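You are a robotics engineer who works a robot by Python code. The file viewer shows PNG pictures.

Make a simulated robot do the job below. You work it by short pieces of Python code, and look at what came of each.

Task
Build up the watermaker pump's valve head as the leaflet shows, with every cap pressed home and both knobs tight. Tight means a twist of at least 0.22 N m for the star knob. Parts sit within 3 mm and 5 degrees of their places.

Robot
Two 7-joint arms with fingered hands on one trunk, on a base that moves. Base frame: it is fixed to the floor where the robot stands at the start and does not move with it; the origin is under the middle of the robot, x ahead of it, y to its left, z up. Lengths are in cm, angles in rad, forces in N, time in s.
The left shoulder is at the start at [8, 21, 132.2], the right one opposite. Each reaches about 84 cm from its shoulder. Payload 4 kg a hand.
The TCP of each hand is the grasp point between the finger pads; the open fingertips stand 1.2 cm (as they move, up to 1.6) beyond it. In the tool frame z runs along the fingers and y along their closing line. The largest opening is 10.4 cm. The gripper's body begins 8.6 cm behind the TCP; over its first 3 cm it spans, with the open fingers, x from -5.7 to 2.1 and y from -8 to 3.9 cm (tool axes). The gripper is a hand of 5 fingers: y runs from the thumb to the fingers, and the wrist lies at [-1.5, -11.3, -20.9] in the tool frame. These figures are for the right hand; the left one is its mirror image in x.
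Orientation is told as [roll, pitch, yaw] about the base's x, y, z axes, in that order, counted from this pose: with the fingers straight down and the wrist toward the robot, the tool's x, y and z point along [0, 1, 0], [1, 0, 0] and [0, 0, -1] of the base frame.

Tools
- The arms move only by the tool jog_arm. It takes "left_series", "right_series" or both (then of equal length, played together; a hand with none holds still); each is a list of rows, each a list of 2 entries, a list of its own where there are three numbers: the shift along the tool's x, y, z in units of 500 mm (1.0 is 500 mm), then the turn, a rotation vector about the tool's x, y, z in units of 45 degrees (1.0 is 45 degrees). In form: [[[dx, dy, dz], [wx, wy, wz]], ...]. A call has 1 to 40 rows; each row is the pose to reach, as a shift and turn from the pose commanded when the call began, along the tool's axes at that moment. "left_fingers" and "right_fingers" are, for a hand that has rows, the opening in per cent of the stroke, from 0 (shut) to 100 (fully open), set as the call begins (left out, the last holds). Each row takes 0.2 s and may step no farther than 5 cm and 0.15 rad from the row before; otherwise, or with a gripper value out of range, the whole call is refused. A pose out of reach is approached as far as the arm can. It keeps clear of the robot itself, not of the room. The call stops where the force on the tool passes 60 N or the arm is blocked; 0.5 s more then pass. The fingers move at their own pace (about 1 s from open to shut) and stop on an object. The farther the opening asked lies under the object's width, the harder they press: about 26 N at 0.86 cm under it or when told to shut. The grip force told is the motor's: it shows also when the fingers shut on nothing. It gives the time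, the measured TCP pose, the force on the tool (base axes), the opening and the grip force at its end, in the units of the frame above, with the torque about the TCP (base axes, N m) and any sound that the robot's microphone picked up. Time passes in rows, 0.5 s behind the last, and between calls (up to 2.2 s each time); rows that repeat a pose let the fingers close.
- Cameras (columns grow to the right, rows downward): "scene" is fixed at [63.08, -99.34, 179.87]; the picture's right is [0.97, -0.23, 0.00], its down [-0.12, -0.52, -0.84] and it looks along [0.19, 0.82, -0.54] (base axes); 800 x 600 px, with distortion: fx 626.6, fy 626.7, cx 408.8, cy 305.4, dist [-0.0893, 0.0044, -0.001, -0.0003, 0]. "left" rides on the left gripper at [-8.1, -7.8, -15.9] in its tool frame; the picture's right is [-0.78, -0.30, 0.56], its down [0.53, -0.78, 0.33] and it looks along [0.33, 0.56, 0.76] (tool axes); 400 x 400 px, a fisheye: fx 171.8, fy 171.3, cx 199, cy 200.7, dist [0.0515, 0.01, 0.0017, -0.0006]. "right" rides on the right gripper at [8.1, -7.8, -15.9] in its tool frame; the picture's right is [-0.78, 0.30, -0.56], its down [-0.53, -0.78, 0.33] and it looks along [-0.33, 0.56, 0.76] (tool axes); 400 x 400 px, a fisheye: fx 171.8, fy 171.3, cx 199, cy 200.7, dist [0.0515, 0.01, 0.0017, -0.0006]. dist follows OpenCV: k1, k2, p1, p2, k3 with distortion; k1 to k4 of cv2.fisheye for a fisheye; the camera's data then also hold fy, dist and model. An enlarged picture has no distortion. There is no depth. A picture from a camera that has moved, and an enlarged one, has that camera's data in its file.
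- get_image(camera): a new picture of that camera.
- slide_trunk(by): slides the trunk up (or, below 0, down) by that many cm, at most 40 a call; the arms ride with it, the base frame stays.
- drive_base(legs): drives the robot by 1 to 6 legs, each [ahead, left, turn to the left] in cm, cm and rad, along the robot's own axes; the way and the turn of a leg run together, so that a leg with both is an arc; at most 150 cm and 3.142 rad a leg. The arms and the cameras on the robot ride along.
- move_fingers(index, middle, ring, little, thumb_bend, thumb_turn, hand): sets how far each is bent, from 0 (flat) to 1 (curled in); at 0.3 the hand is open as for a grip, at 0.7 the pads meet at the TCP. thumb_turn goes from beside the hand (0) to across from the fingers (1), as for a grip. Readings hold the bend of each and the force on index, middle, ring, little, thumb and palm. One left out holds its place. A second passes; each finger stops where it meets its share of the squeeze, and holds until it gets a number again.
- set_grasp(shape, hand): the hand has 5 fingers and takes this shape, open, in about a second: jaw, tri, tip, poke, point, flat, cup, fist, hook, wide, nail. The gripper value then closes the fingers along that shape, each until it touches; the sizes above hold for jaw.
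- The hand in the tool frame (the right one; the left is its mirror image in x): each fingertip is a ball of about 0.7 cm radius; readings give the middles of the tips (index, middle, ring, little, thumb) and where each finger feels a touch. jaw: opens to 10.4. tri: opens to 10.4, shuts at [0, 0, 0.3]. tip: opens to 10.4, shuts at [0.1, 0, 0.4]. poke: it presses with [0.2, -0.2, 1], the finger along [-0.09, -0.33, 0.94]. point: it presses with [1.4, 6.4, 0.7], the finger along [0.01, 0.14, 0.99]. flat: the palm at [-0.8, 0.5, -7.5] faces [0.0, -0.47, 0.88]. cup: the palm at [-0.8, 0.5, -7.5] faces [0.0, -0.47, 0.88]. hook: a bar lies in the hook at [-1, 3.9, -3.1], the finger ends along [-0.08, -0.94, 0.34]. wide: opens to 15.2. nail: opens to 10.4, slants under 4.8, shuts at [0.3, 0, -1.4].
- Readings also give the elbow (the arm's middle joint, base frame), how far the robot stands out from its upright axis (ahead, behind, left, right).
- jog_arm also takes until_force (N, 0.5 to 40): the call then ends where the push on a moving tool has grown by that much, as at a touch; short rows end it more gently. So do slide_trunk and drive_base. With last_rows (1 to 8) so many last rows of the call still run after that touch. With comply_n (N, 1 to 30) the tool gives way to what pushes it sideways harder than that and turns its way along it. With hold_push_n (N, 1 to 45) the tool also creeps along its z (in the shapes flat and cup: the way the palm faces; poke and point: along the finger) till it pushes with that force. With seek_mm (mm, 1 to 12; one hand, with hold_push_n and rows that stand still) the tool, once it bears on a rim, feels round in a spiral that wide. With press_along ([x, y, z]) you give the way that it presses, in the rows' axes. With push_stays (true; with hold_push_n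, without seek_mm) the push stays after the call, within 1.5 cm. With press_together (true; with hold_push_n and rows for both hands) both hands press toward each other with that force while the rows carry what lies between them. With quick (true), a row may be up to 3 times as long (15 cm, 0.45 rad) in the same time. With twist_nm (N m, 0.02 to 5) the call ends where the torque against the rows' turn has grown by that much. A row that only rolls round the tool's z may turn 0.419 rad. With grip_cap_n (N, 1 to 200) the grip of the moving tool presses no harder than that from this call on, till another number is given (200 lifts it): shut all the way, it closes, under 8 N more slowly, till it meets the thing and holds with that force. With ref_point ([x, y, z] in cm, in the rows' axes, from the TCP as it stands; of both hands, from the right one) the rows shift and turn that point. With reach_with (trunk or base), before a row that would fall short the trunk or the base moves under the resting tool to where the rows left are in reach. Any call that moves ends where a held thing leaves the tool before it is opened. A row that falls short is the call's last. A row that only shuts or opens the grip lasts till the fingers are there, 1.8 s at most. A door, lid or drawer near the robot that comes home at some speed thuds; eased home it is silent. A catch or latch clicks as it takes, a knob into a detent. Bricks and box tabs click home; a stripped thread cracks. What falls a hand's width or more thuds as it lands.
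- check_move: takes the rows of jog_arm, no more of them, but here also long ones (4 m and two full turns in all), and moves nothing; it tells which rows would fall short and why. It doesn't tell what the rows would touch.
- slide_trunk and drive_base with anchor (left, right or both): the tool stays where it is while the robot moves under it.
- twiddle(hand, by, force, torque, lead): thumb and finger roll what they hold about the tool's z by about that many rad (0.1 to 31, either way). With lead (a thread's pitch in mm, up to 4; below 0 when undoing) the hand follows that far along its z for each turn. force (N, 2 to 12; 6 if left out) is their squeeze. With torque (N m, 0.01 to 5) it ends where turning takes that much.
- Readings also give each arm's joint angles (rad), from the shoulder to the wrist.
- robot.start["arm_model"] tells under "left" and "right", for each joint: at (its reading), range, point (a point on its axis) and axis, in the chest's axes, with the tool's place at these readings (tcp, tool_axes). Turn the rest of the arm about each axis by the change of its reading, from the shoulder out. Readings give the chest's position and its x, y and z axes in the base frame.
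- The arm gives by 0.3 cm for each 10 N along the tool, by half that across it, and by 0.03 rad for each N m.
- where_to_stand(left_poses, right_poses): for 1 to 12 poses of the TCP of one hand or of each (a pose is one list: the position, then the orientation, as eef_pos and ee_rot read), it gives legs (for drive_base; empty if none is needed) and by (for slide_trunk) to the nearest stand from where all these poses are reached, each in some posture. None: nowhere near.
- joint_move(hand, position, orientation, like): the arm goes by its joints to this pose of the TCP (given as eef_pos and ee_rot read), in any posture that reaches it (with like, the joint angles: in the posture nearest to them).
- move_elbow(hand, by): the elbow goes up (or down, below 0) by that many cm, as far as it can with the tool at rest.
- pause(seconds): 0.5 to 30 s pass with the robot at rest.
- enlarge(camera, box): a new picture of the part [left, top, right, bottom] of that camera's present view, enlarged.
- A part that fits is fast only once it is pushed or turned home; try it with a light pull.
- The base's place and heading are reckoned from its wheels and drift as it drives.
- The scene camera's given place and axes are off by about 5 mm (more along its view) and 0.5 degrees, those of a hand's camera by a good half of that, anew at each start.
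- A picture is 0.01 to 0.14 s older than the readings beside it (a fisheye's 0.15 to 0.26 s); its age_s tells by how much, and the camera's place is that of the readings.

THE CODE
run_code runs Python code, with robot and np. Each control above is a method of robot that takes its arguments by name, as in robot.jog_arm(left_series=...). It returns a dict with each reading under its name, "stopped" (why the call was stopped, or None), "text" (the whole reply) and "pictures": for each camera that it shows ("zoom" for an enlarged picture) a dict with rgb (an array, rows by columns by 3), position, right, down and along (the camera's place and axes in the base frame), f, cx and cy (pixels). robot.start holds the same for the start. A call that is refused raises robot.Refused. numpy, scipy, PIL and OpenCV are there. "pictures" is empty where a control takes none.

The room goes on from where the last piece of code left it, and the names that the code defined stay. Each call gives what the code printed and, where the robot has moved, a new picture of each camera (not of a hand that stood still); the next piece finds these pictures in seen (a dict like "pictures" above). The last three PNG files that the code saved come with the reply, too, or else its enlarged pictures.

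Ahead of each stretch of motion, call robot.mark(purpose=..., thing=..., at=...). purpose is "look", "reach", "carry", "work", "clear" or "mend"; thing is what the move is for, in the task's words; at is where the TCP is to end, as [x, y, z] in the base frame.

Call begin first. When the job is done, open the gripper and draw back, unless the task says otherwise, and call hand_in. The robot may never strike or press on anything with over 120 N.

Request:
begin()

```text
The code runs in /workdir/runs/start0.
t: 0.0
left_eef_pos: [55.98, 19.87, 112.22]
left_ee_rot: [0.002, 0.001, 0.001]
left_wrist_force: [-0.4, 0.1, 0.6]
left_wrist_torque: [-0.02, 0.03, 0.02]
left_width: 10.37
left_grasp_force: 0.1
left_shape: jaw
left_bend: [0.3, 0.3, 0.3, 0.3, 0.3, 0.97]
left_finger forces: [0.1, 0.0, 0.1, 0.0, 0.1, 0.0]
left_fingertips: [[-0.59, 5.81, 0.3], [1.18, 5.86, 0.38], [2.9, 5.94, 0.02], [4.28, 5.71, -1.88], [0.01, -5.87, 0.23]]
left_joint angles: [0.07, 0.75, -0.08, 1.709, 0.052, -1.808, 0.037]
left_elbow: [26.75, 22.41, 108.85]
right_eef_pos: [42.74, -22.36, 110.31]
right_ee_rot: [0.0, 0.001, 0.0]
right_wrist_force: [-0.1, 0.2, -0.2]
right_wrist_torque: [-0.05, 0.0, -0.03]
right_width: 10.38
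right_grasp_force: 0.1
right_shape: jaw
right_bend: [0.3, 0.3, 0.3, 0.3, 0.3, 0.97]
right_finger forces: [0.1, 0.1, 0.0, 0.0, 0.0, 0.0]
right_fingertips: [[0.6, 5.79, 0.32], [-1.06, 5.95, 0.46], [-2.77, 5.9, 0.03], [-4.3, 5.64, -1.9], [-0.05, -5.89, 0.2]]
right_joint angles: [0.255, 0.433, -0.148, 2.215, 0.133, -1.993, -0.003]
right_elbow: [18.49, -24.0, 103.93]
trunk travel left (down, up): [-69.7, 14.3]
robot x, y, heading: [-0.17, -0.02, -0.0]
stands out: [63.7, 27.0, 27.9, 29.1]
chest position: [0.37, -0.04, 132.13]
chest axes: [[1.0, 0.0, -0.0025], [0.0, 1.0, 0.0001], [0.0025, -0.0001, 1.0]]
at 0 s; pictures: scene, right, left
```

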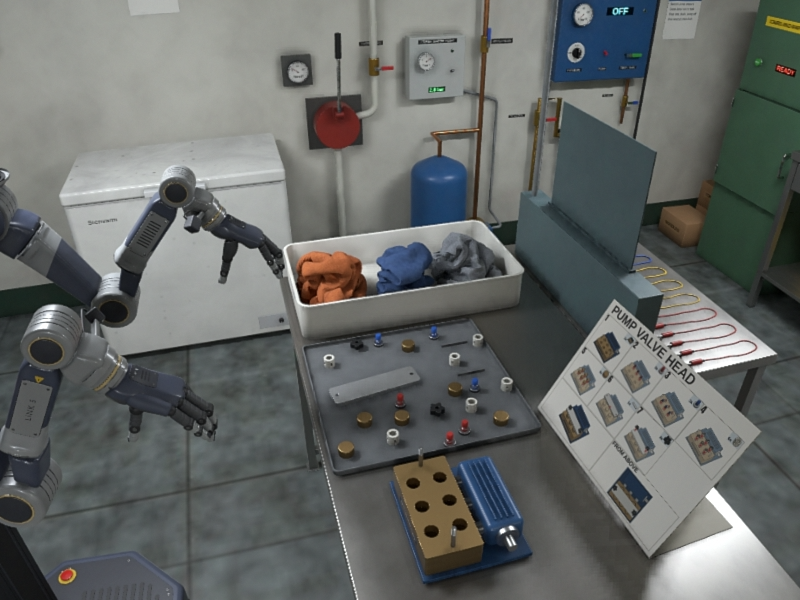

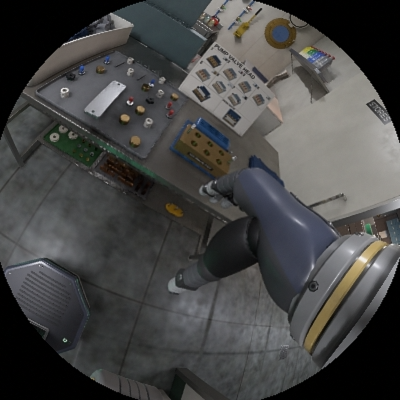

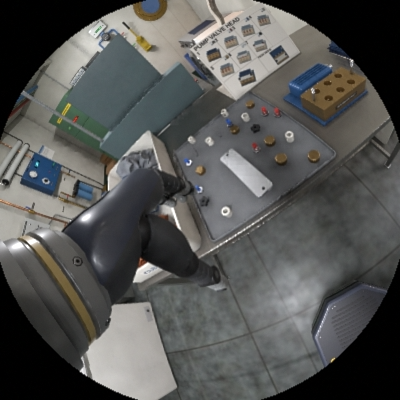

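```python
from PIL import Image
import cv2, os
print(robot.start.keys())
def save(rgb,name):
    Image.fromarray(np.asarray(rgb).astype(np.uint8)).save(name)
r=robot.enlarge(camera="scene",box=[530,290,770,560]); z=r['pictures']['zoom']; print({k:(v if k!='rgb' else v.shape) for k,v in z.items()}); print(r['text'])
r=robot.enlarge(camera="scene",box=[295,305,545,485])
r=robot.enlarge(camera="scene",box=[380,435,545,595])
```

```text
dict_keys(['stopped', 'text', 't', 'left_eef_pos', 'left_ee_rot', 'left_wrist_force', 'left_wrist_torque', 'left_width', 'left_grasp_force', 'left_shape', 'left_bend', 'left_finger forces', 'left_fingertips', 'left_joint angles', 'left_elbow', 'right_eef_pos', 'right_ee_rot', 'right_wrist_force', 'right_wrist_torque', 'right_width', 'right_grasp_force', 'right_shape', 'right_bend', 'right_finger forces', 'right_fingertips', 'right_joint angles', 'right_elbow', 'trunk travel left (down, up)', 'robot x, y, heading', 'stands out', 'chest position', 'chest axes', 'pictures', 'arm_model'])
{'position': array([ 63.08, -99.34, 179.87]), 'right': array([ 0.9737, -0.2279,  0.    ]), 'down': array([-0.1226, -0.5241, -0.8428]), 'along': array([ 0.192 ,  0.8206, -0.5382]), 'f': 1328.4, 'cx': -129.1, 'cy': 33.2, 'age_s': 0.114, 'rgb': (602, 800, 3)}
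2.12 times; it has an f, cx and cy of its own
at 0 s; pictures: 002_zoom.png, 003_zoom.png, 004_zoom.png
```

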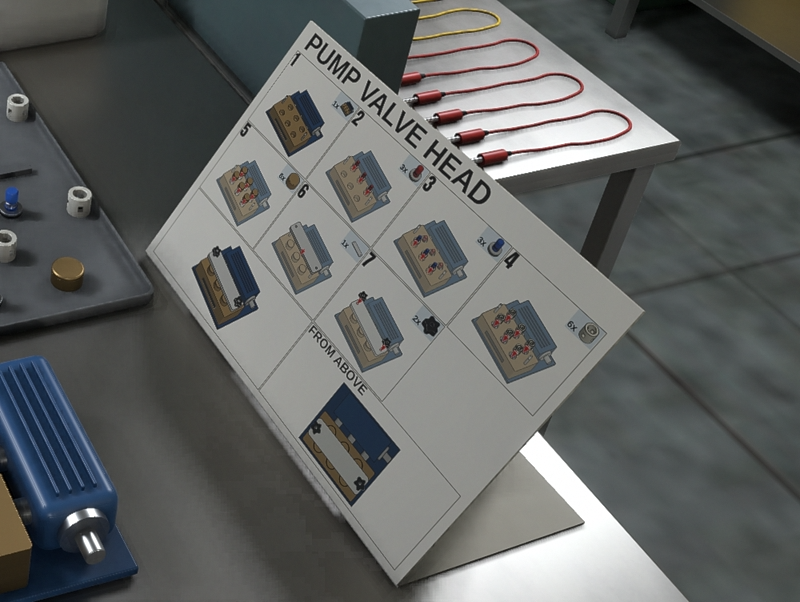

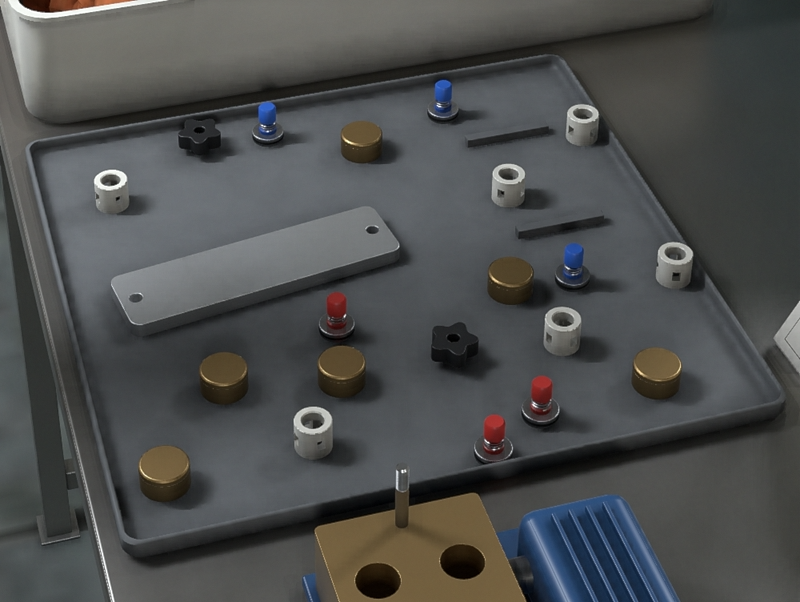

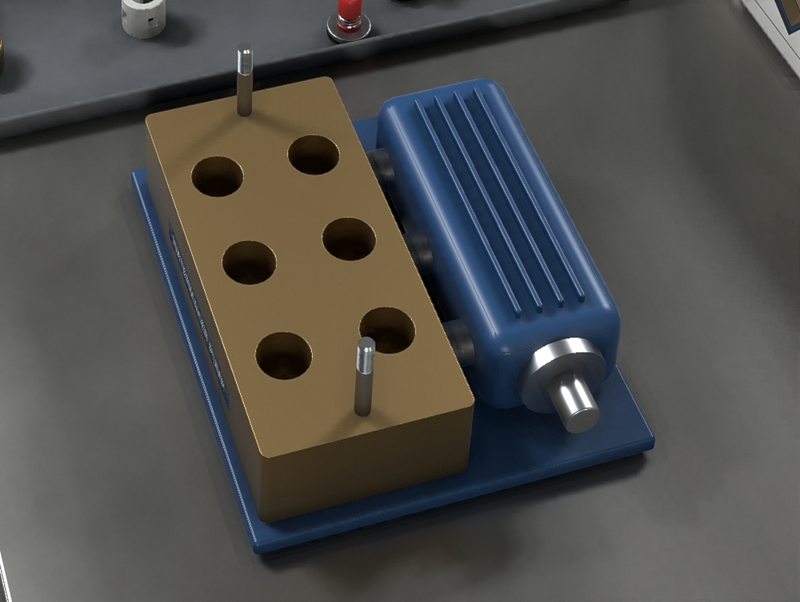

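```python
def zoom(cam,box):
    return robot.enlarge(camera=cam,box=box)['pictures']['zoom']
def proj(p,P):
    P=np.asarray(P,float); d=P-p['position']
    x=d@p['right']; y=d@p['down']; z=d@p['along']
    return np.stack([p['cx']+p['f']*x/z,p['cy']+p['f']*y/z],-1)
def ray(p,u,v):
    d=p['right']*(u-p['cx'])/p['f']+p['down']*(v-p['cy'])/p['f']+p['along']
    return d/np.linalg.norm(d)
def onz(p,u,v,z):
    d=ray(p,u,v); return p['position']+d*(z-p['position'][2])/d[2]
Z1=zoom("scene",[560,315,693,415])
Z2=zoom("scene",[620,370,753,470])
Z3=zoom("scene",[550,380,683,480])
for i,zz in enumerate([Z1,Z2,Z3]): save(zz['rgb'],f'l{i}.png')
```

```text
at 0 s; pictures: l0.png, l1.png, l2.png
```

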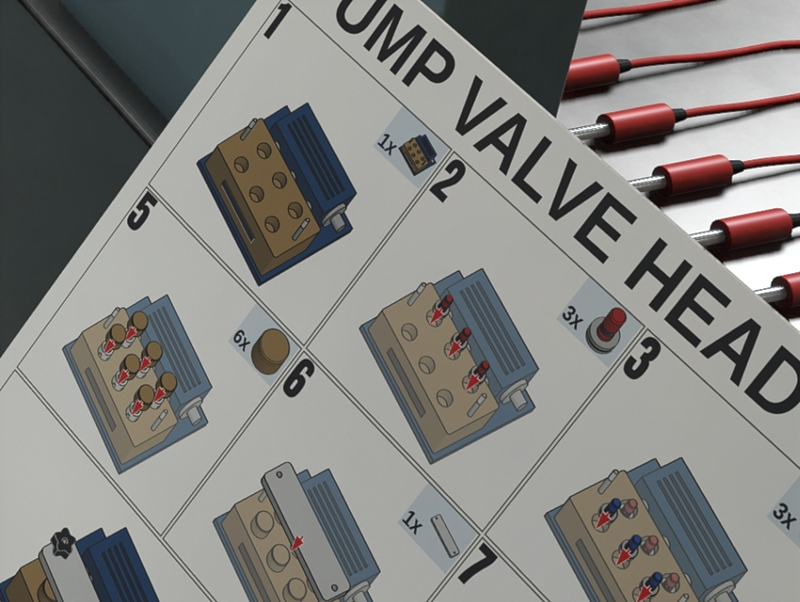

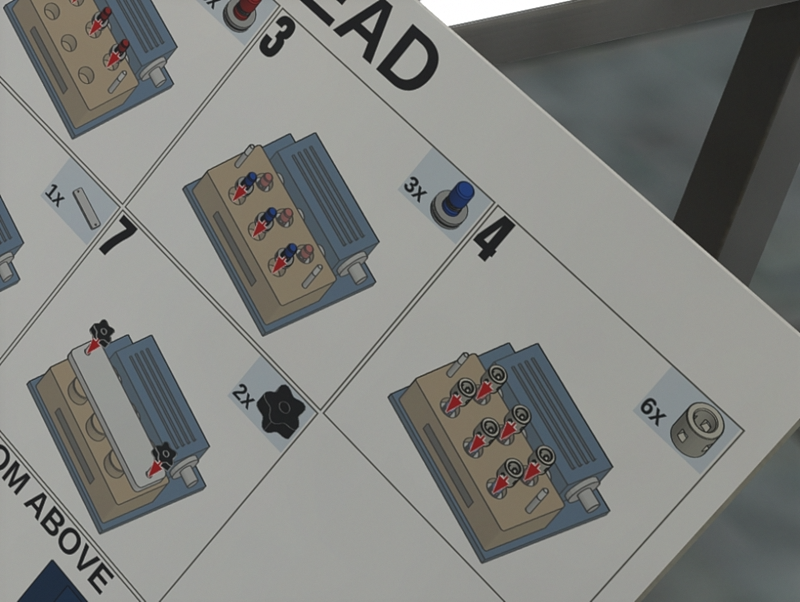

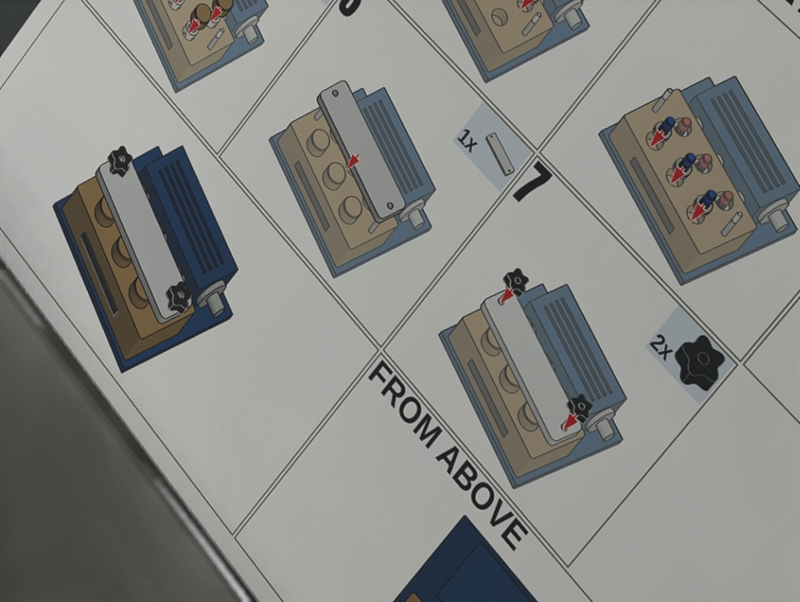

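```python
Z0=zoom("scene",[530,290,770,560])
# leaflet corners in Z0
src=np.float32([[310,20],[644,311],[396,586],[146,252]])
W,H=1400,1000
dst=np.float32([[0,0],[W,0],[W,H],[0,H]])
Hm=cv2.getPerspectiveTransform(src,dst)
def K(p): return np.array([[p['f'],0,p['cx']],[0,p['f'],p['cy']],[0,0,1]])
S=1.6
Sm=np.diag([S,S,1])
acc=np.zeros((int(H*S),int(W*S),3),np.uint8)
boxes=[[530,290,663,390],[610,300,743,400],[530,370,663,470],[640,370,773,470],[570,450,703,560],[600,350,733,450]]
for b in boxes:
    zz=zoom("scene",b)
    M=Sm@Hm@K(Z0)@np.linalg.inv(K(zz))
    w=cv2.warpPerspective(zz['rgb'],M,(acc.shape[1],acc.shape[0]),flags=cv2.INTER_CUBIC)
    m=cv2.warpPerspective(np.ones(zz['rgb'].shape[:2],np.uint8)*255,M,(acc.shape[1],acc.shape[0]))
    m=cv2.erode(m,np.ones((9,9)))>250
    acc[m]=w[m]
acc2=np.clip(acc.astype(float)*1.4,0,255)
save(acc2[150:650,0:1150],'l0.png'); save(acc2[150:650,1100:],'l1.png'); save(acc2[600:1600,:1750],'l2.png')
```

```text
at 0 s; pictures: l0.png, l1.png, l2.png
```

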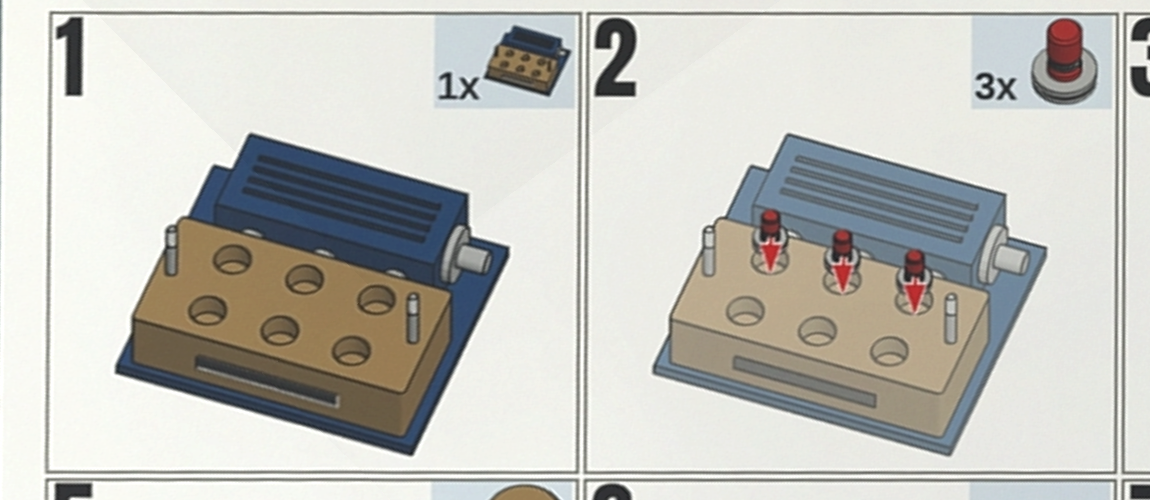

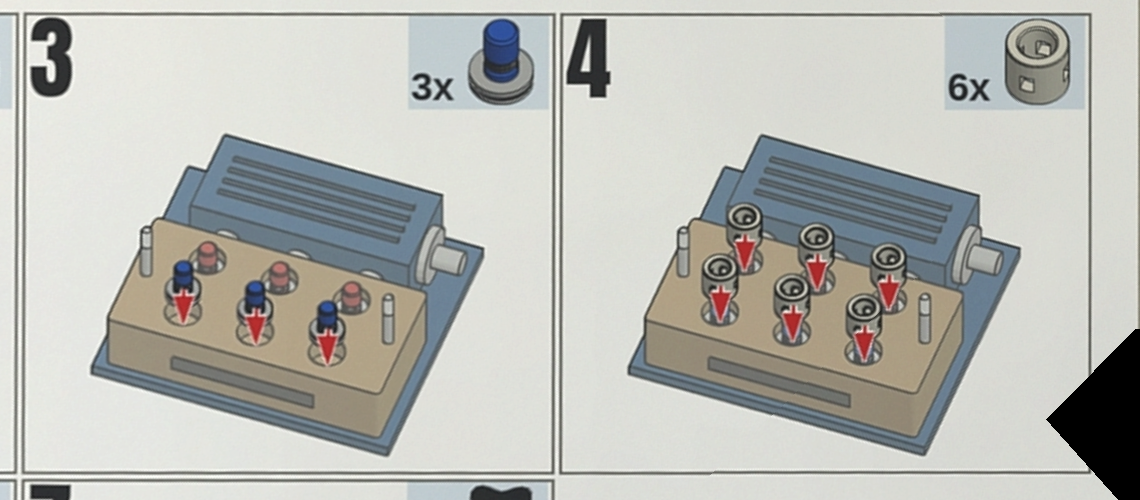

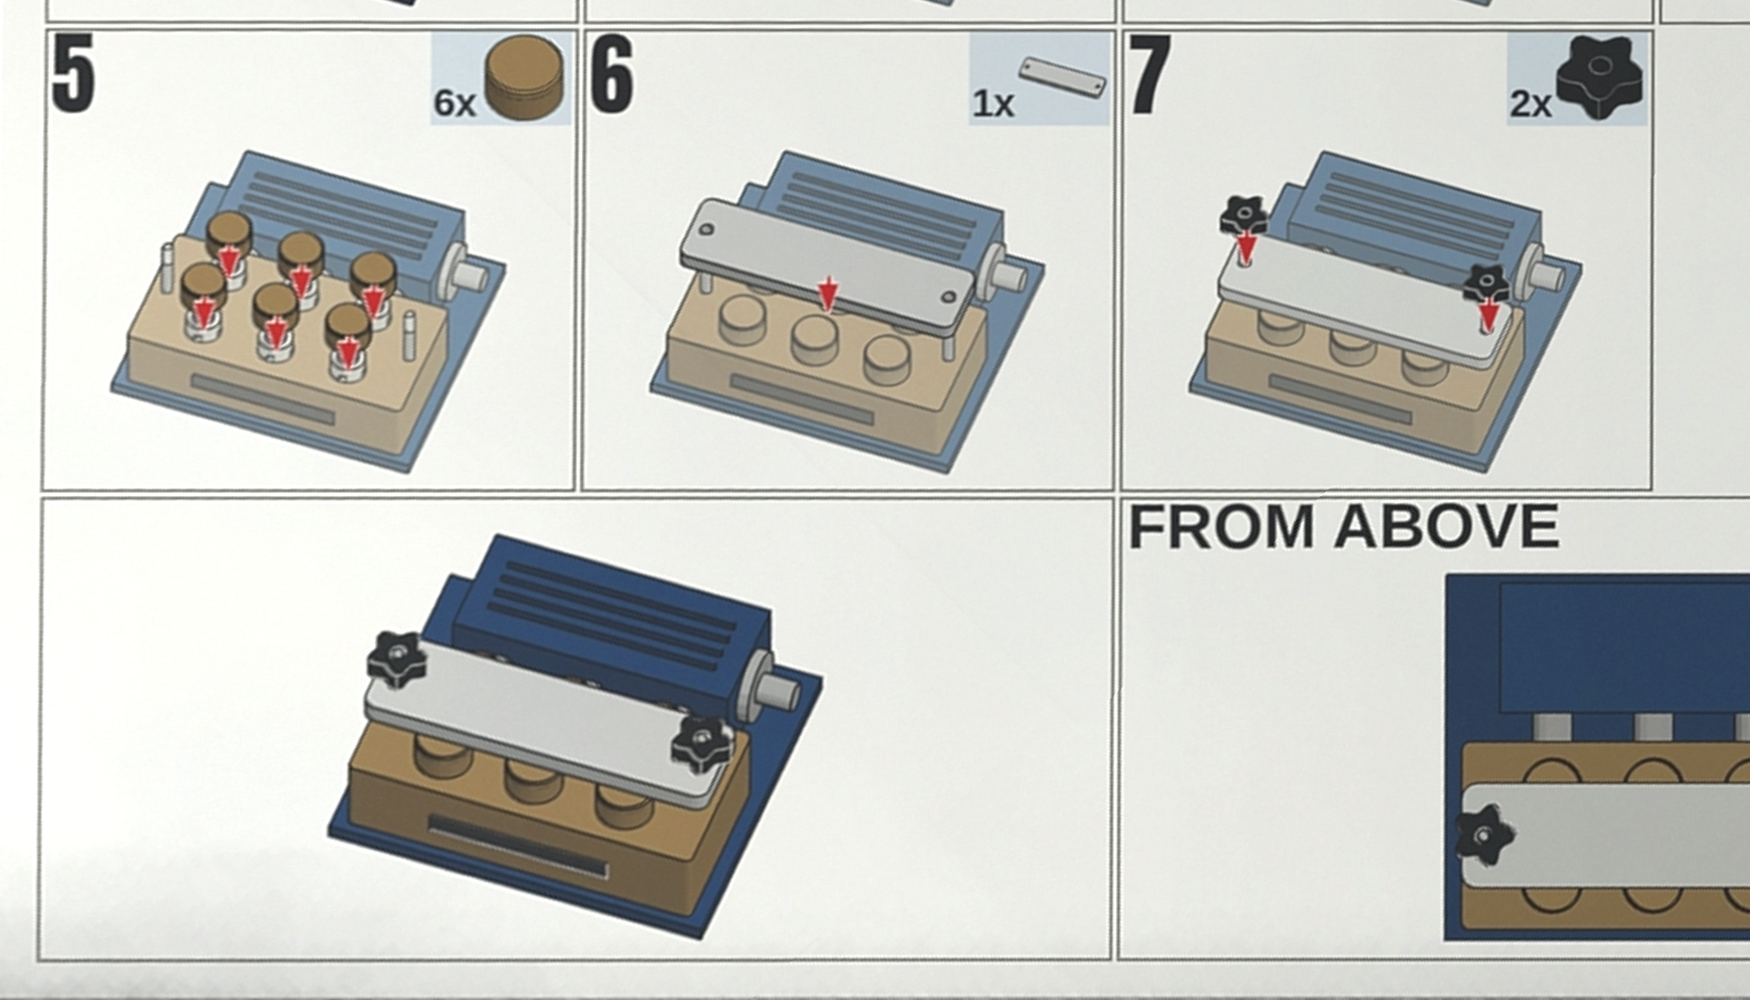

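```python
T1=zoom("scene",[305,325,438,425])
T2=zoom("scene",[400,310,533,410])
T3=zoom("scene",[410,365,543,465])
T4=zoom("scene",[315,380,448,480])
P1=zoom("scene",[380,440,513,540])
P2=zoom("scene",[395,490,528,590])
for i,zz in enumerate([T1,T2,T3]): save(zz['rgb'],f'l{i}.png')
```

```text
at 0 s; pictures: l0.png, l1.png, l2.png
```

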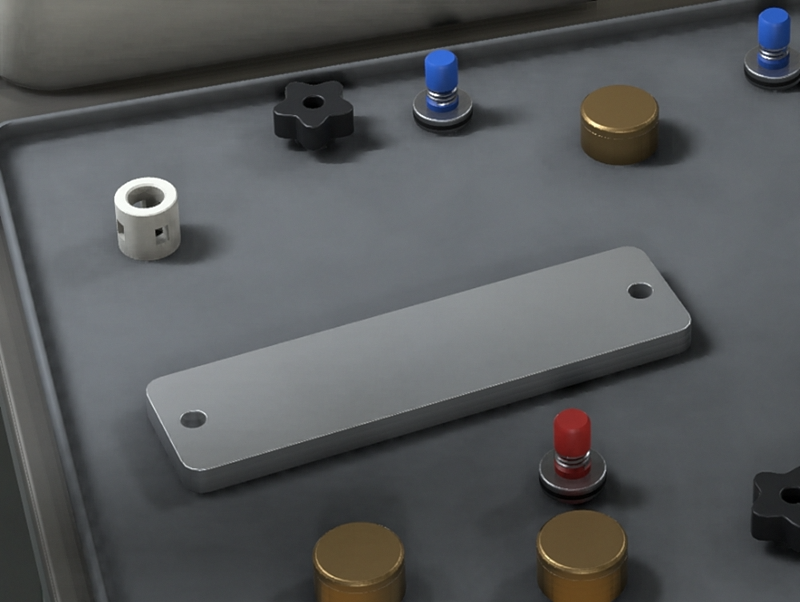

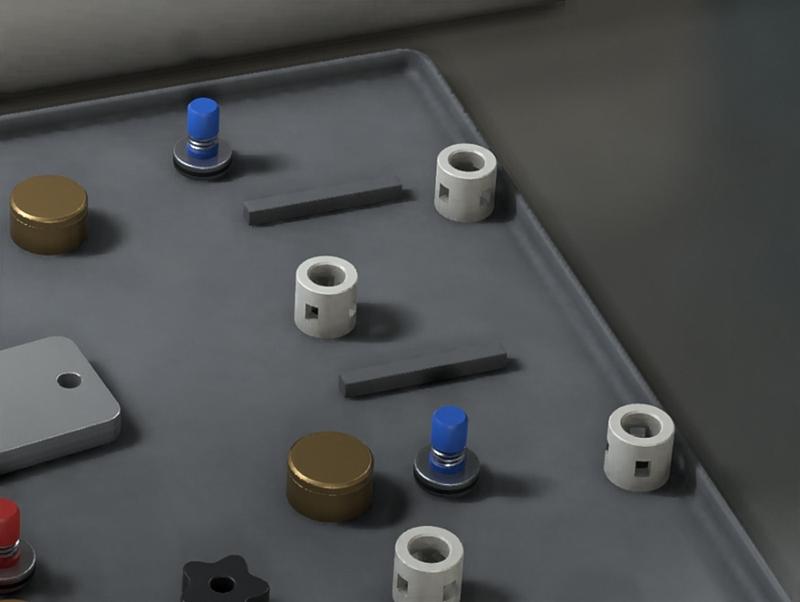

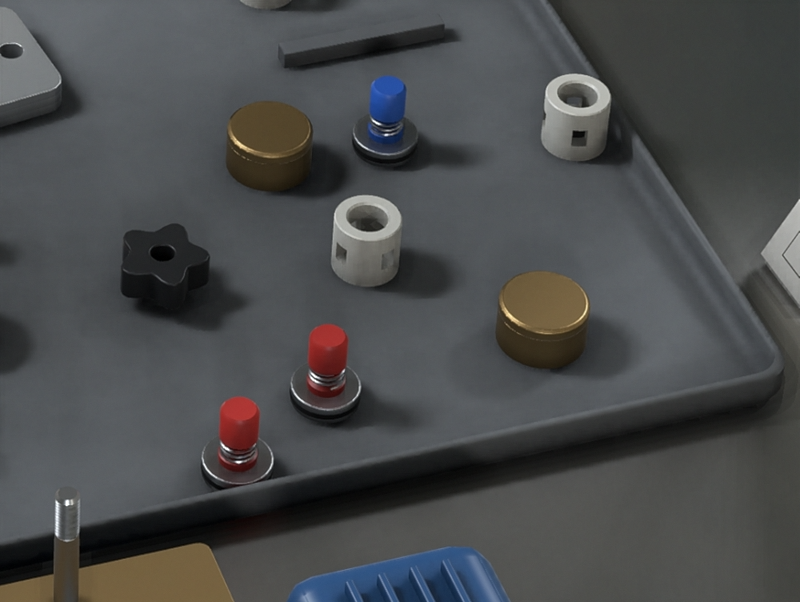

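```python
for i,zz in enumerate([T4,P1,P2]): save(zz['rgb'],f'l{i}.png')
print(robot.start['arm_model'])
for c in ['left','right','scene']:
    print({k:(v if k!='rgb' else v.shape) for k,v in robot.start['pictures'][c].items()})
```

```text
{'left': {'at': [0.06981, 0.74962, -0.08098, 1.70798, 0.05184, -1.80746, 0.03718], 'range': [[-1.8675, 1.8675], [-1.15192, 2.16421], [-2.56563, 2.56563], [0.03491, 2.56563], [-2.86234, 2.86234], [-2.00713, 2.00713], [-3.00197, 3.00197]], 'point': [[7.65, 21.01, 7.03], [7.67, 21.01, 0.03], [13.8, 21.44, -6.54], [26.65, 22.49, -23.24], [31.16, 22.06, -14.55], [44.05, 21.33, 1.25], [48.29, 21.33, -4.32]], 'axis': [[-0.0025, 0.0001, 1.0], [0.0697, -0.9976, 0.0003], [-0.6816, -0.0475, 0.7302], [0.0105, -0.9984, -0.0551], [-0.6317, 0.036, -0.7744], [-0.0296, -0.9993, -0.0224], [-0.605, 0.0001, 0.7962]], 'slides': [False, False, False, False, False, False, False], 'tcp': [55.48, 19.82, -19.63], 'tool_axes': [[0.0, 1.0, -0.0001], [1.0, 0.0, 0.004], [0.004, -0.0001, -1.0]]}, 'right': {'at': [0.25447, 0.43267, -0.14835, 2.21552, 0.13334, -1.99317, -0.00314], 'range': [[-1.8675, 1.8675], [-1.15192, 2.16421], [-2.56563, 2.56563], [0.03491, 2.56563], [-2.86234, 2.86234], [-2.00713, 2.00713], [-3.00197, 3.00197]], 'point': [[7.65, -20.99, 7.03], [7.67, -20.99, 0.03], [11.34, -21.94, -8.13], [18.1, -23.99, -28.01], [20.95, -23.75, -18.63], [30.71, -23.81, -0.71], [34.94, -23.81, -6.29]], 'axis': [[0.0025, -0.0001, -1.0], [-0.2517, -0.9678, -0.0006], [0.4081, -0.1056, -0.9068], [-0.1192, -0.9909, 0.0618], [0.4783, -0.0028, 0.8782], [-0.0024, -1.0, -0.0018], [0.605, 0.0, -0.7962]], 'slides': [False, False, False, False, False, False, False], 'tcp': [42.14, -22.31, -21.59], 'tool_axes': [[0.0, 1.0, -0.0001], [1.0, 0.0, 0.004], [0.004, -0.0001, -1.0]]}}
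{'position': array([ 48.08,  11.72, 128.17]), 'right': array([-0.2961, -0.7751, -0.5582]), 'down': array([-0.7765,  0.5357, -0.3319]), 'along': array([ 0.5563,  0.3351, -0.7604]), 'f': 171.8, 'cx': 199.0, 'cy': 200.7, 'fy': 171.3, 'dist': array([ 0.0515,  0.01  ,  0.0017, -0.0006]), 'model': 'fisheye', 'age_s': 0.209, 'rgb': (400, 400, 3)}
{'position': array([ 34.84, -14.21, 126.22]), 'right': array([ 0.2949, -0.7768,  0.5564]), 'down': array([-0.7777, -0.5334, -0.3324]), 'along': array([ 0.555 , -0.3347, -0.7615]), 'f': 171.8, 'cx': 199.0, 'cy': 200.7, 'fy': 171.3, 'dist': array([ 0.0515,  0.01  ,  0.0017, -0.0006]), 'model': 'fisheye', 'age_s': 0.209, 'rgb': (400, 400, 3)}
{'position': array([ 63.08, -99.34, 179.87]), 'right': array([ 0.9737, -0.2279,  0.    ]), 'down': array([-0.1226, -0.5241, -0.8428]), 'along': array([ 0.192 ,  0.8206, -0.5382]), 'f': 626.6, 'cx': 408.8, 'cy': 305.4, 'fy': 626.7, 'dist': array([-0.0893,  0.0044, -0.001 , -0.0003,  0.    ]), 'model': 'radial', 'age_s': 0.114, 'rgb': (600, 800, 3)}
at 0 s; pictures: l0.png, l1.png, l2.png
```

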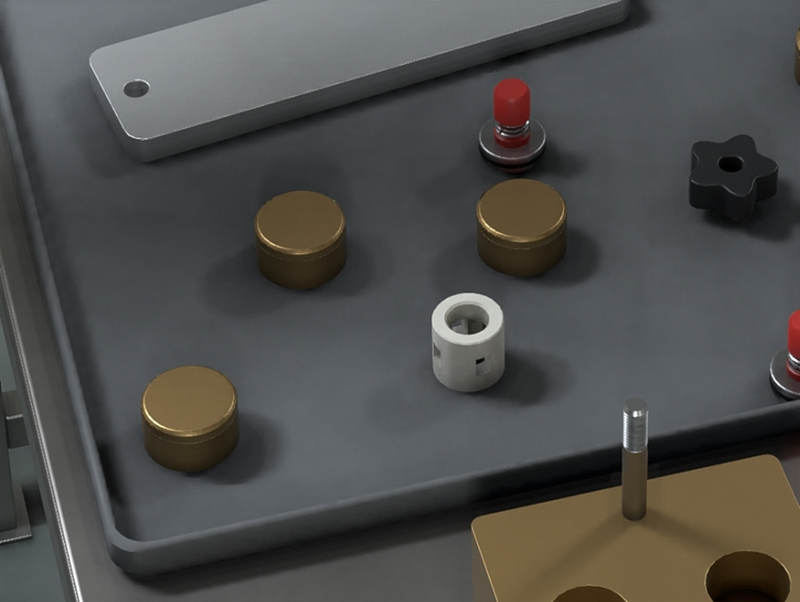

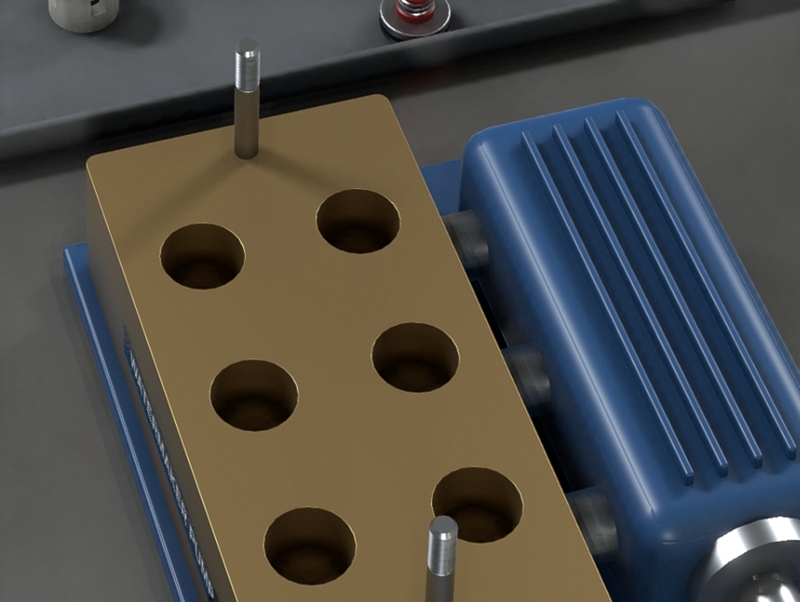

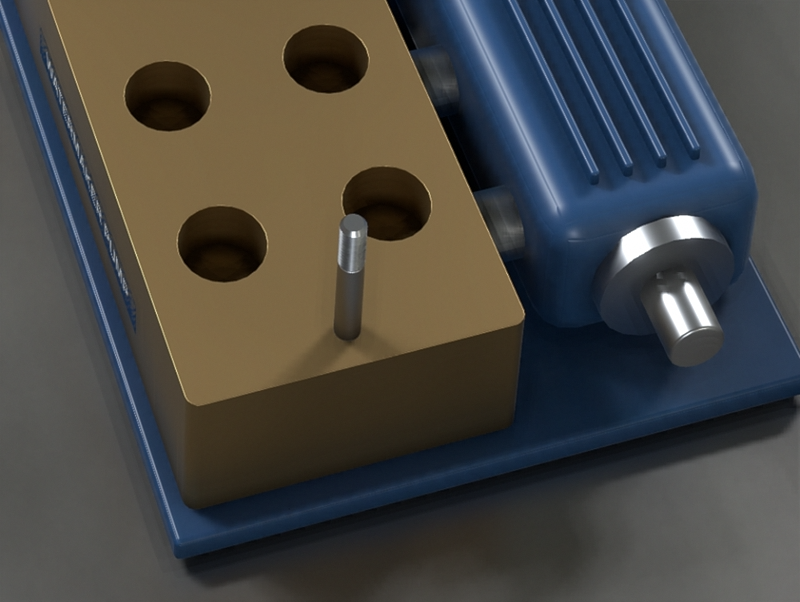

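```python
LA=zoom("left",[180,85,340,235])
LB=zoom("left",[280,50,375,130])
RA=zoom("right",[165,110,245,185])
RB=zoom("right",[45,50,180,165])
for i,zz in enumerate([LA,LB,RA]): save(zz['rgb'],f'l{i}.png'); print({k:(v if k!='rgb' else v.shape) for k,v in zz.items()})
```

```text
{'position': array([ 48.08,  11.72, 128.17]), 'right': array([-0.2961, -0.7751, -0.5582]), 'down': array([-0.7765,  0.5357, -0.3319]), 'along': array([ 0.5563,  0.3351, -0.7604]), 'f': 300.7, 'cx': 38.1, 'cy': 310.9, 'age_s': 0.209, 'rgb': (400, 400, 3)}
{'position': array([ 48.08,  11.72, 128.17]), 'right': array([-0.2961, -0.7751, -0.5582]), 'down': array([-0.7765,  0.5357, -0.3319]), 'along': array([ 0.5563,  0.3351, -0.7604]), 'f': 238.0, 'cx': -110.6, 'cy': 510.2, 'age_s': 0.209, 'rgb': (400, 400, 3)}
{'position': array([ 34.84, -14.21, 126.22]), 'right': array([ 0.2949, -0.7768,  0.5564]), 'down': array([-0.7777, -0.5334, -0.3324]), 'along': array([ 0.555 , -0.3347, -0.7615]), 'f': 778.2, 'cx': 168.8, 'cy': 464.2, 'age_s': 0.209, 'rgb': (400, 400, 3)}
at 0 s; pictures: l0.png, l1.png, l2.png
```

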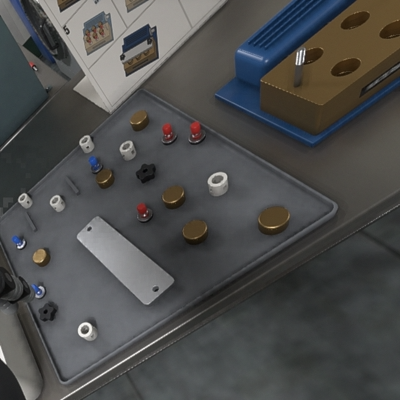

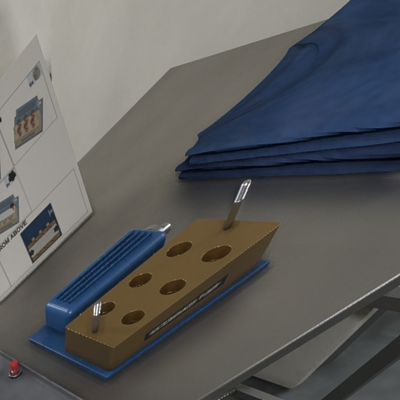

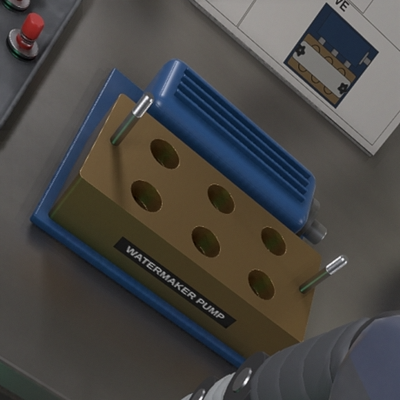

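```python
def tri(obs):
    A=np.zeros((3,3));b=np.zeros(3)
    rs=[]
    for p,u,v in obs:
        d=ray(p,u,v);M=np.eye(3)-np.outer(d,d);A+=M;b+=M@p['position'];rs.append((M,p['position']))
    X=np.linalg.solve(A,b)
    return X,[round(float(np.linalg.norm(M@(X-o))),2) for M,o in rs]
np.set_printoptions(precision=2,suppress=True,linewidth=160)
pts={
 'F1':[(P1,203,256),(RA,146.5,195.5),(LB,133.5,317.5)],
 'B1':[(P1,358,220.5),(RA,164.5,154),(LB,105,309)],
 'F2':[(P1,254,395),(RA,206,242),(LB,173,287)],
 'B2':[(P1,415.5,357),(RA,221,198.5),(LB,140,280.5)],
 'F3':[(P1,310,546),(RA,261,285),(LB,216.5,254)],
 'B3':[(P1,477.5,504.5),(RA,273.5,241),(LB,179.5,249)],
 'S1b':[(P1,246,153),(RA,116,141)],
 'S1t':[(P1,247,44),(RA,148,99)],
 'S2b':[(P2,347,333),(RA,303,289)],
 'S2t':[(P2,353,222),(RA,343,260)],
 'capA':[(T4,190,400),(LA,274,217)],
 'capB':[(T4,300,222),(LA,195,228)],
 'capC':[(T4,521,210),(LA,174,194)],
 'hole1':[(T1,193,419),(LA,156,289)],
 'hole2':[(T1,639,290),(LA,89,228)],
 'cage':[(T1,146,196),(LA,86,329)],
 'cage2':[(T4,467,318),(LA,218,178)],
}
for k,o in pts.items(): print(k,*tri(o))
```

```text
F1 [ 81.59 -21.51  88.51] [0.8, 0.23, 0.59]
B1 [ 86.83 -21.24  88.46] [0.82, 0.25, 0.59]
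F2 [ 81.88 -27.14  88.46] [0.76, 0.25, 0.52]
B2 [ 87.17 -26.86  88.44] [0.74, 0.21, 0.54]
F3 [ 82.18 -32.75  88.38] [0.74, 0.23, 0.51]
B3 [ 87.42 -32.52  88.42] [0.73, 0.19, 0.55]
S1b [ 84.43 -17.44  88.47] [0.45, 0.45]
S1t [ 84.41 -17.3   93.11] [0.61, 0.61]
S2b [ 85.33 -36.43  88.42] [0.38, 0.38]
S2t [ 85.29 -36.32  93.11] [0.52, 0.52]
capA [71.1  -5.55 85.02] [0.64, 0.64]
capB [76.36  2.15 85.22] [0.65, 0.65]
capC [84.41  0.96 85.  ] [0.78, 0.78]
hole1 [71.46 11.58 84.67] [0.7, 0.7]
hole2 [90.11 15.23 84.57] [0.7, 0.7]
cage [71.25 23.87 86.18] [0.79, 0.79]
cage2 [81.26 -4.59 85.65] [0.65, 0.65]
at 0 s; pictures: none, as the robot has not moved
```

```python
from scipy.optimize import least_squares
from scipy.spatial.transform import Rotation as Ro
for p in [T1,T2,T3,T4,P1,P2,Z0]: p['cam']='scene'
for p in [LA,LB]: p['cam']='left'
for p in [RA,RB]: p['cam']='right'
CAL={'scene':np.zeros(6),'left':np.zeros(6),'right':np.zeros(6)}
def cor(p,cal=None):
    c=(cal or CAL)[p['cam']]
    R=np.stack([p['right'],p['down'],p['along']],1)
    U,_,Vt=np.linalg.svd(R);R=U@Vt
    R2=R@Ro.from_rotvec(c[3:]).as_matrix()
    q=dict(p);q['position']=p['position']+R@c[:3];q['right'],q['down'],q['along']=R2.T
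    return q
big=np.array(Image.fromarray(RB['rgb']).resize((1200,1200),Image.BICUBIC)); save(big,'l0.png')
big=np.array(Image.fromarray(LA['rgb']).resize((1200,1200),Image.BICUBIC)); save(big,'l1.png')
```

```text
at 0 s; pictures: l0.png, l1.png
```

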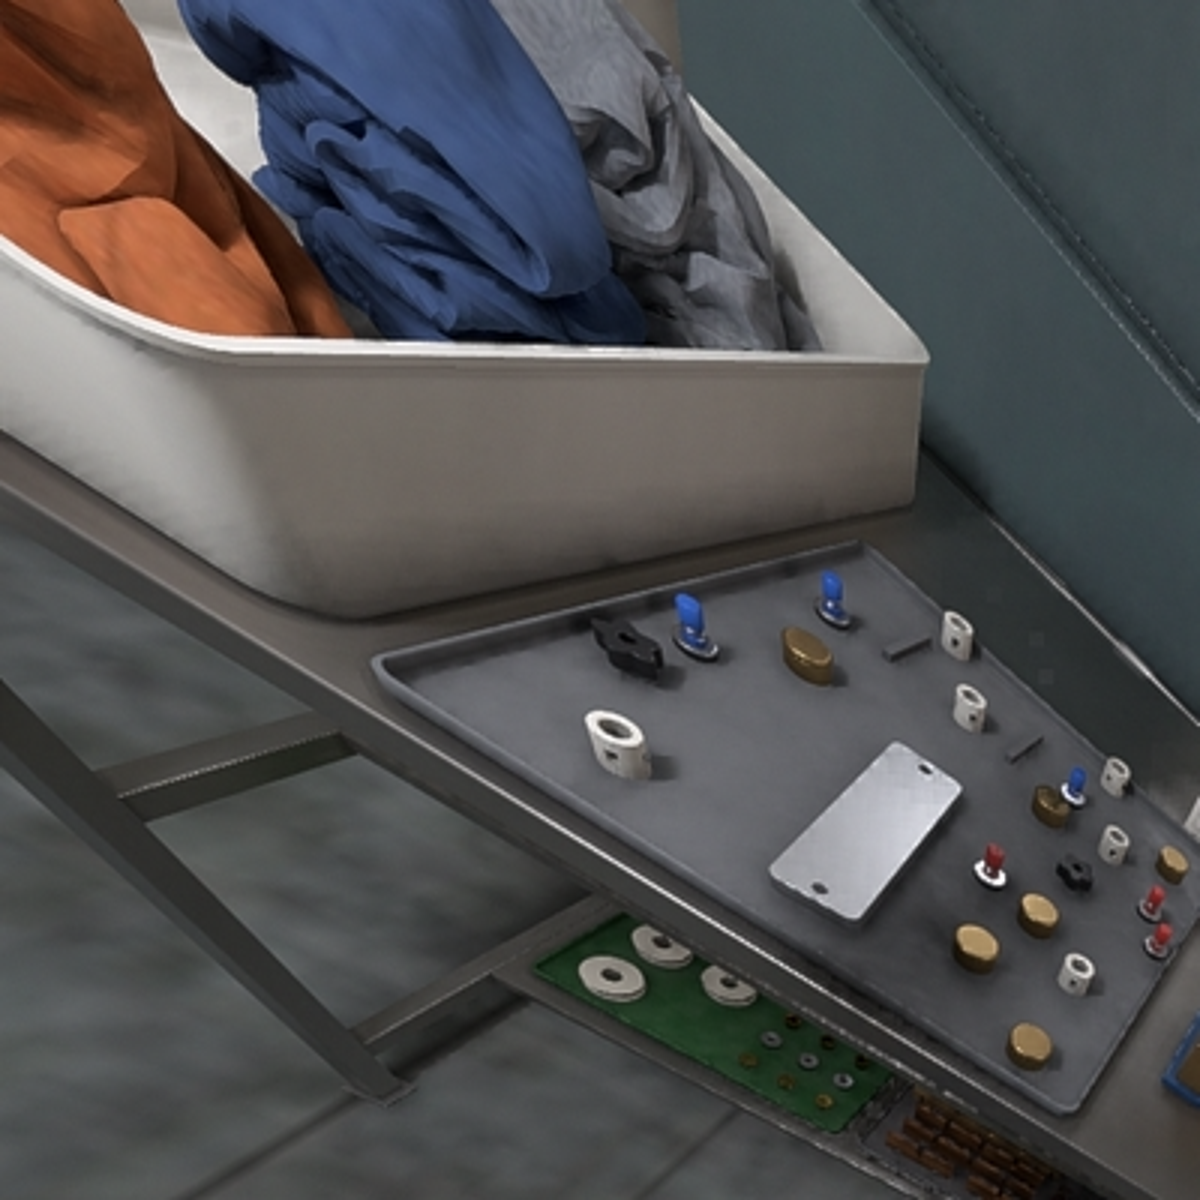

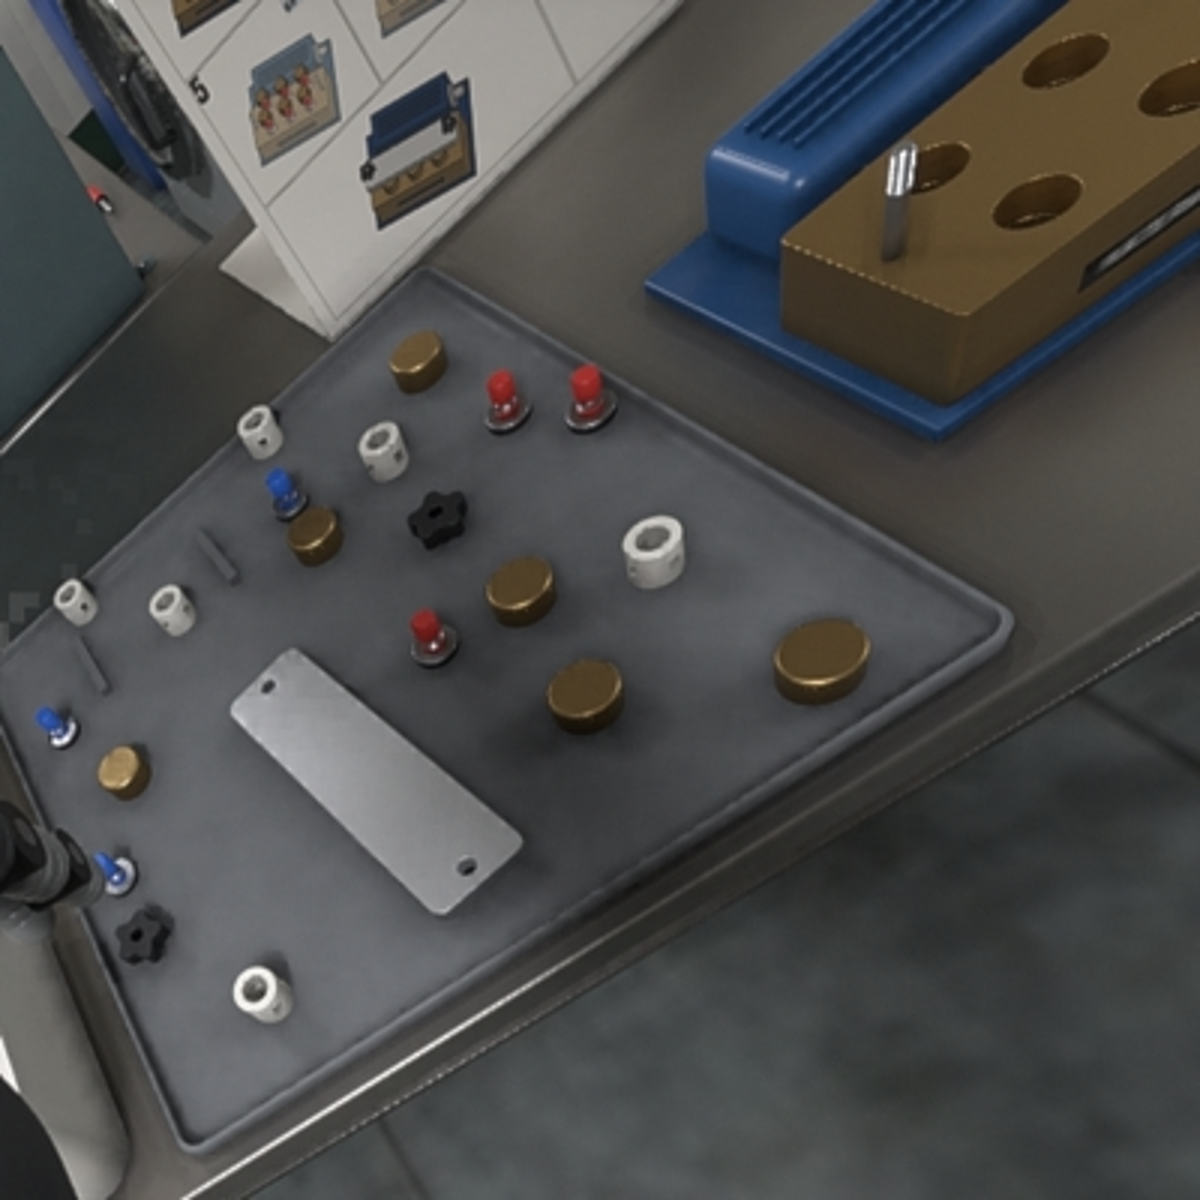

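```python
def b3(p,u,v): return (p,(u+0.5)/3-0.5,(v+0.5)/3-0.5)
pts.update({
 'F1':[(P1,203,256),(RA,146.5,195.5),(LB,133.5,317.5),b3(LA,1037,201)],
 'B2':[(P1,415.5,357),(RA,221,198.5),(LB,140,280.5),b3(LA,1066,61)],
 'capA':[(T4,190,400),b3(LA,822,649),b3(RB,1029,1040)],
 'capB':[(T4,300,222),b3(LA,584,686),b3(RB,975,941)],
 'capC':[(T4,521,210),b3(LA,519,582),b3(RB,1038,909)],
 'capD':[(T3,270,129),b3(LA,311,528)],
 'capE':[(T3,544,301),b3(LA,415,352)],
 'capF':[(T1,620,110),b3(LA,120,769),b3(RB,805,647)],
 'hole1':[(T1,193,419),b3(LA,467,866),b3(RB,821,888)],
 'hole2':[(T1,639,290),b3(LA,267,686),b3(RB,925,769)],
 'cage':[(T1,146,196),b3(LA,256,989),b3(RB,613,728)],
 'cage2':[(T4,467,318),b3(LA,653,537),b3(RB,1078,965)],
 'cage3':[(T3,367,218),b3(LA,379,438),b3(RB,1114,835)],
 'cage4':[(T3,577,94),b3(LA,255,419),b3(RB,1115,767)],
 'cage5':[(T2,326,274),b3(LA,165,601),b3(RB,967,696)],
 'cage6':[(T2,466,161),b3(LA,68,594),b3(RB,956,623)],
 'knob1':[(T3,162,253),b3(LA,435,512)],
 'knob2':[(T1,313,102),b3(LA,137,935),b3(RB,626,637)],
 'red1':[(T3,239,408),b3(LA,585,374)],
 'red2':[(T3,328,335),b3(LA,499,379)],
 'red3':[(T1,572,418),b3(LA,424,619)],
 'blue1':[(T3,388,86),b3(LA,276,477)],
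 'blue2':[(T1,441,58),b3(RB,686,600)],
 'blue3':[(T2,203,106),b3(RB,830,577),b3(LA,45,716)],
})
names=list(pts)
groups=[['F1','F2','F3','B1','B2','B3','S1b','S2b'],['capA','capB','capC','capD','capE','capF'],['cage','cage2','cage3','cage4','cage5','cage6'],['hole1','hole2']]
def res(x):
    cal={'scene':x[0:6],'left':x[6:12],'right':x[12:18]}
    X=x[18:].reshape(-1,3); r=[]
    cache={}
    for i,n in enumerate(names):
        for p,u,v in pts[n]:
            if id(p) not in cache: cache[id(p)]=cor(p,cal)
            r+=list((proj(cache[id(p)],X[i])-[u,v])/(1.0 if p['cam']=='scene' else 0.6))
    r+=list(x[0:3]/[.4,.4,.8])+list(x[3:6]/0.007)
    for o in (6,12): r+=list(x[o:o+3]/.25)+list(x[o+3:o+6]/0.004)
    for g in groups:
        z=np.array([X[names.index(n),2] for n in g]); r+=list((z-z.mean())/0.03)
    return np.array(r)
x0=np.concatenate([np.zeros(18)]+[tri(pts[n])[0] for n in names])
s=least_squares(res,x0)
print(s.cost,len(s.fun)); print(s.x[:18].reshape(3,6)*[1,1,1,57.3,57.3,57.3])
CAL={'scene':s.x[0:6],'left':s.x[6:12],'right':s.x[12:18]}
PT={n:s.x[18+3*i:21+3*i] for i,n in enumerate(names)}
cov=np.linalg.inv(s.jac.T@s.jac); sd=np.sqrt(np.diag(cov))
for i,n in enumerate(names): print(n,PT[n],sd[18+3*i:21+3*i])
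```

```text
47.97473602333045 212
[[-0.18  0.65  0.43 -0.29 -0.21 -0.12]
 [-0.39  0.1  -0.16 -0.16  0.33 -0.24]
 [ 0.17  0.03  0.21 -0.14  0.11  0.07]]
F1 [ 81.5  -21.98  88.26] [0.28 0.23 0.31]
B1 [ 86.69 -21.69  88.25] [0.31 0.24 0.32]
F2 [ 81.77 -27.62  88.25] [0.28 0.25 0.31]
B2 [ 87.   -27.32  88.25] [0.31 0.25 0.32]
F3 [ 82.06 -33.25  88.24] [0.28 0.27 0.32]
B3 [ 87.27 -32.98  88.26] [0.31 0.27 0.32]
S1b [ 83.9  -18.1   88.28] [0.3  0.23 0.32]
S1t [ 83.85 -17.97  92.99] [0.29 0.23 0.29]
S2b [ 84.86 -37.01  88.26] [0.3  0.28 0.32]
S2t [ 84.85 -36.85  92.98] [0.29 0.28 0.3 ]
capA [70.95 -5.97 84.24] [0.25 0.21 0.34]
capB [76.18  2.02 84.24] [0.28 0.22 0.34]
capC [84.27  0.83 84.24] [0.31 0.23 0.34]
hole1 [71.3  11.42 83.67] [0.26 0.25 0.35]
hole2 [89.8  15.19 83.68] [0.36 0.28 0.35]
cage [71.09 24.24 84.84] [0.28 0.3  0.34]
cage2 [81.07 -4.81 84.84] [0.29 0.22 0.34]
capD [98.48  7.47 84.24] [0.39 0.26 0.34]
capE [105.59  -4.2   84.24] [0.43 0.25 0.34]
capF [91.57 26.5  84.23] [0.38 0.32 0.34]
cage3 [100.37   1.03  84.84] [0.4  0.25 0.34]
cage4 [110.66   6.09  84.85] [0.47 0.28 0.34]
cage5 [101.4   18.12  84.84] [0.42 0.3  0.34]
cage6 [109.54  24.41  84.84] [0.48 0.34 0.34]
knob1 [92.47  1.45 84.3 ] [0.36 0.25 0.35]
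knob2 [78.88 29.76 84.41] [0.32 0.35 0.37]
red1 [92.59 -8.38 85.67] [0.35 0.24 0.33]
red2 [96.74 -5.54 85.65] [0.37 0.24 0.34]
red3 [85.03  5.92 85.69] [0.32 0.25 0.34]
blue1 [103.21   7.36  85.62] [0.42 0.28 0.35]
blue2 [84.51 29.96 85.69] [0.35 0.38 0.38]
blue3 [99.22 29.79 85.67] [0.43 0.36 0.36]
at 0 s; pictures: none, as the robot has not moved
```

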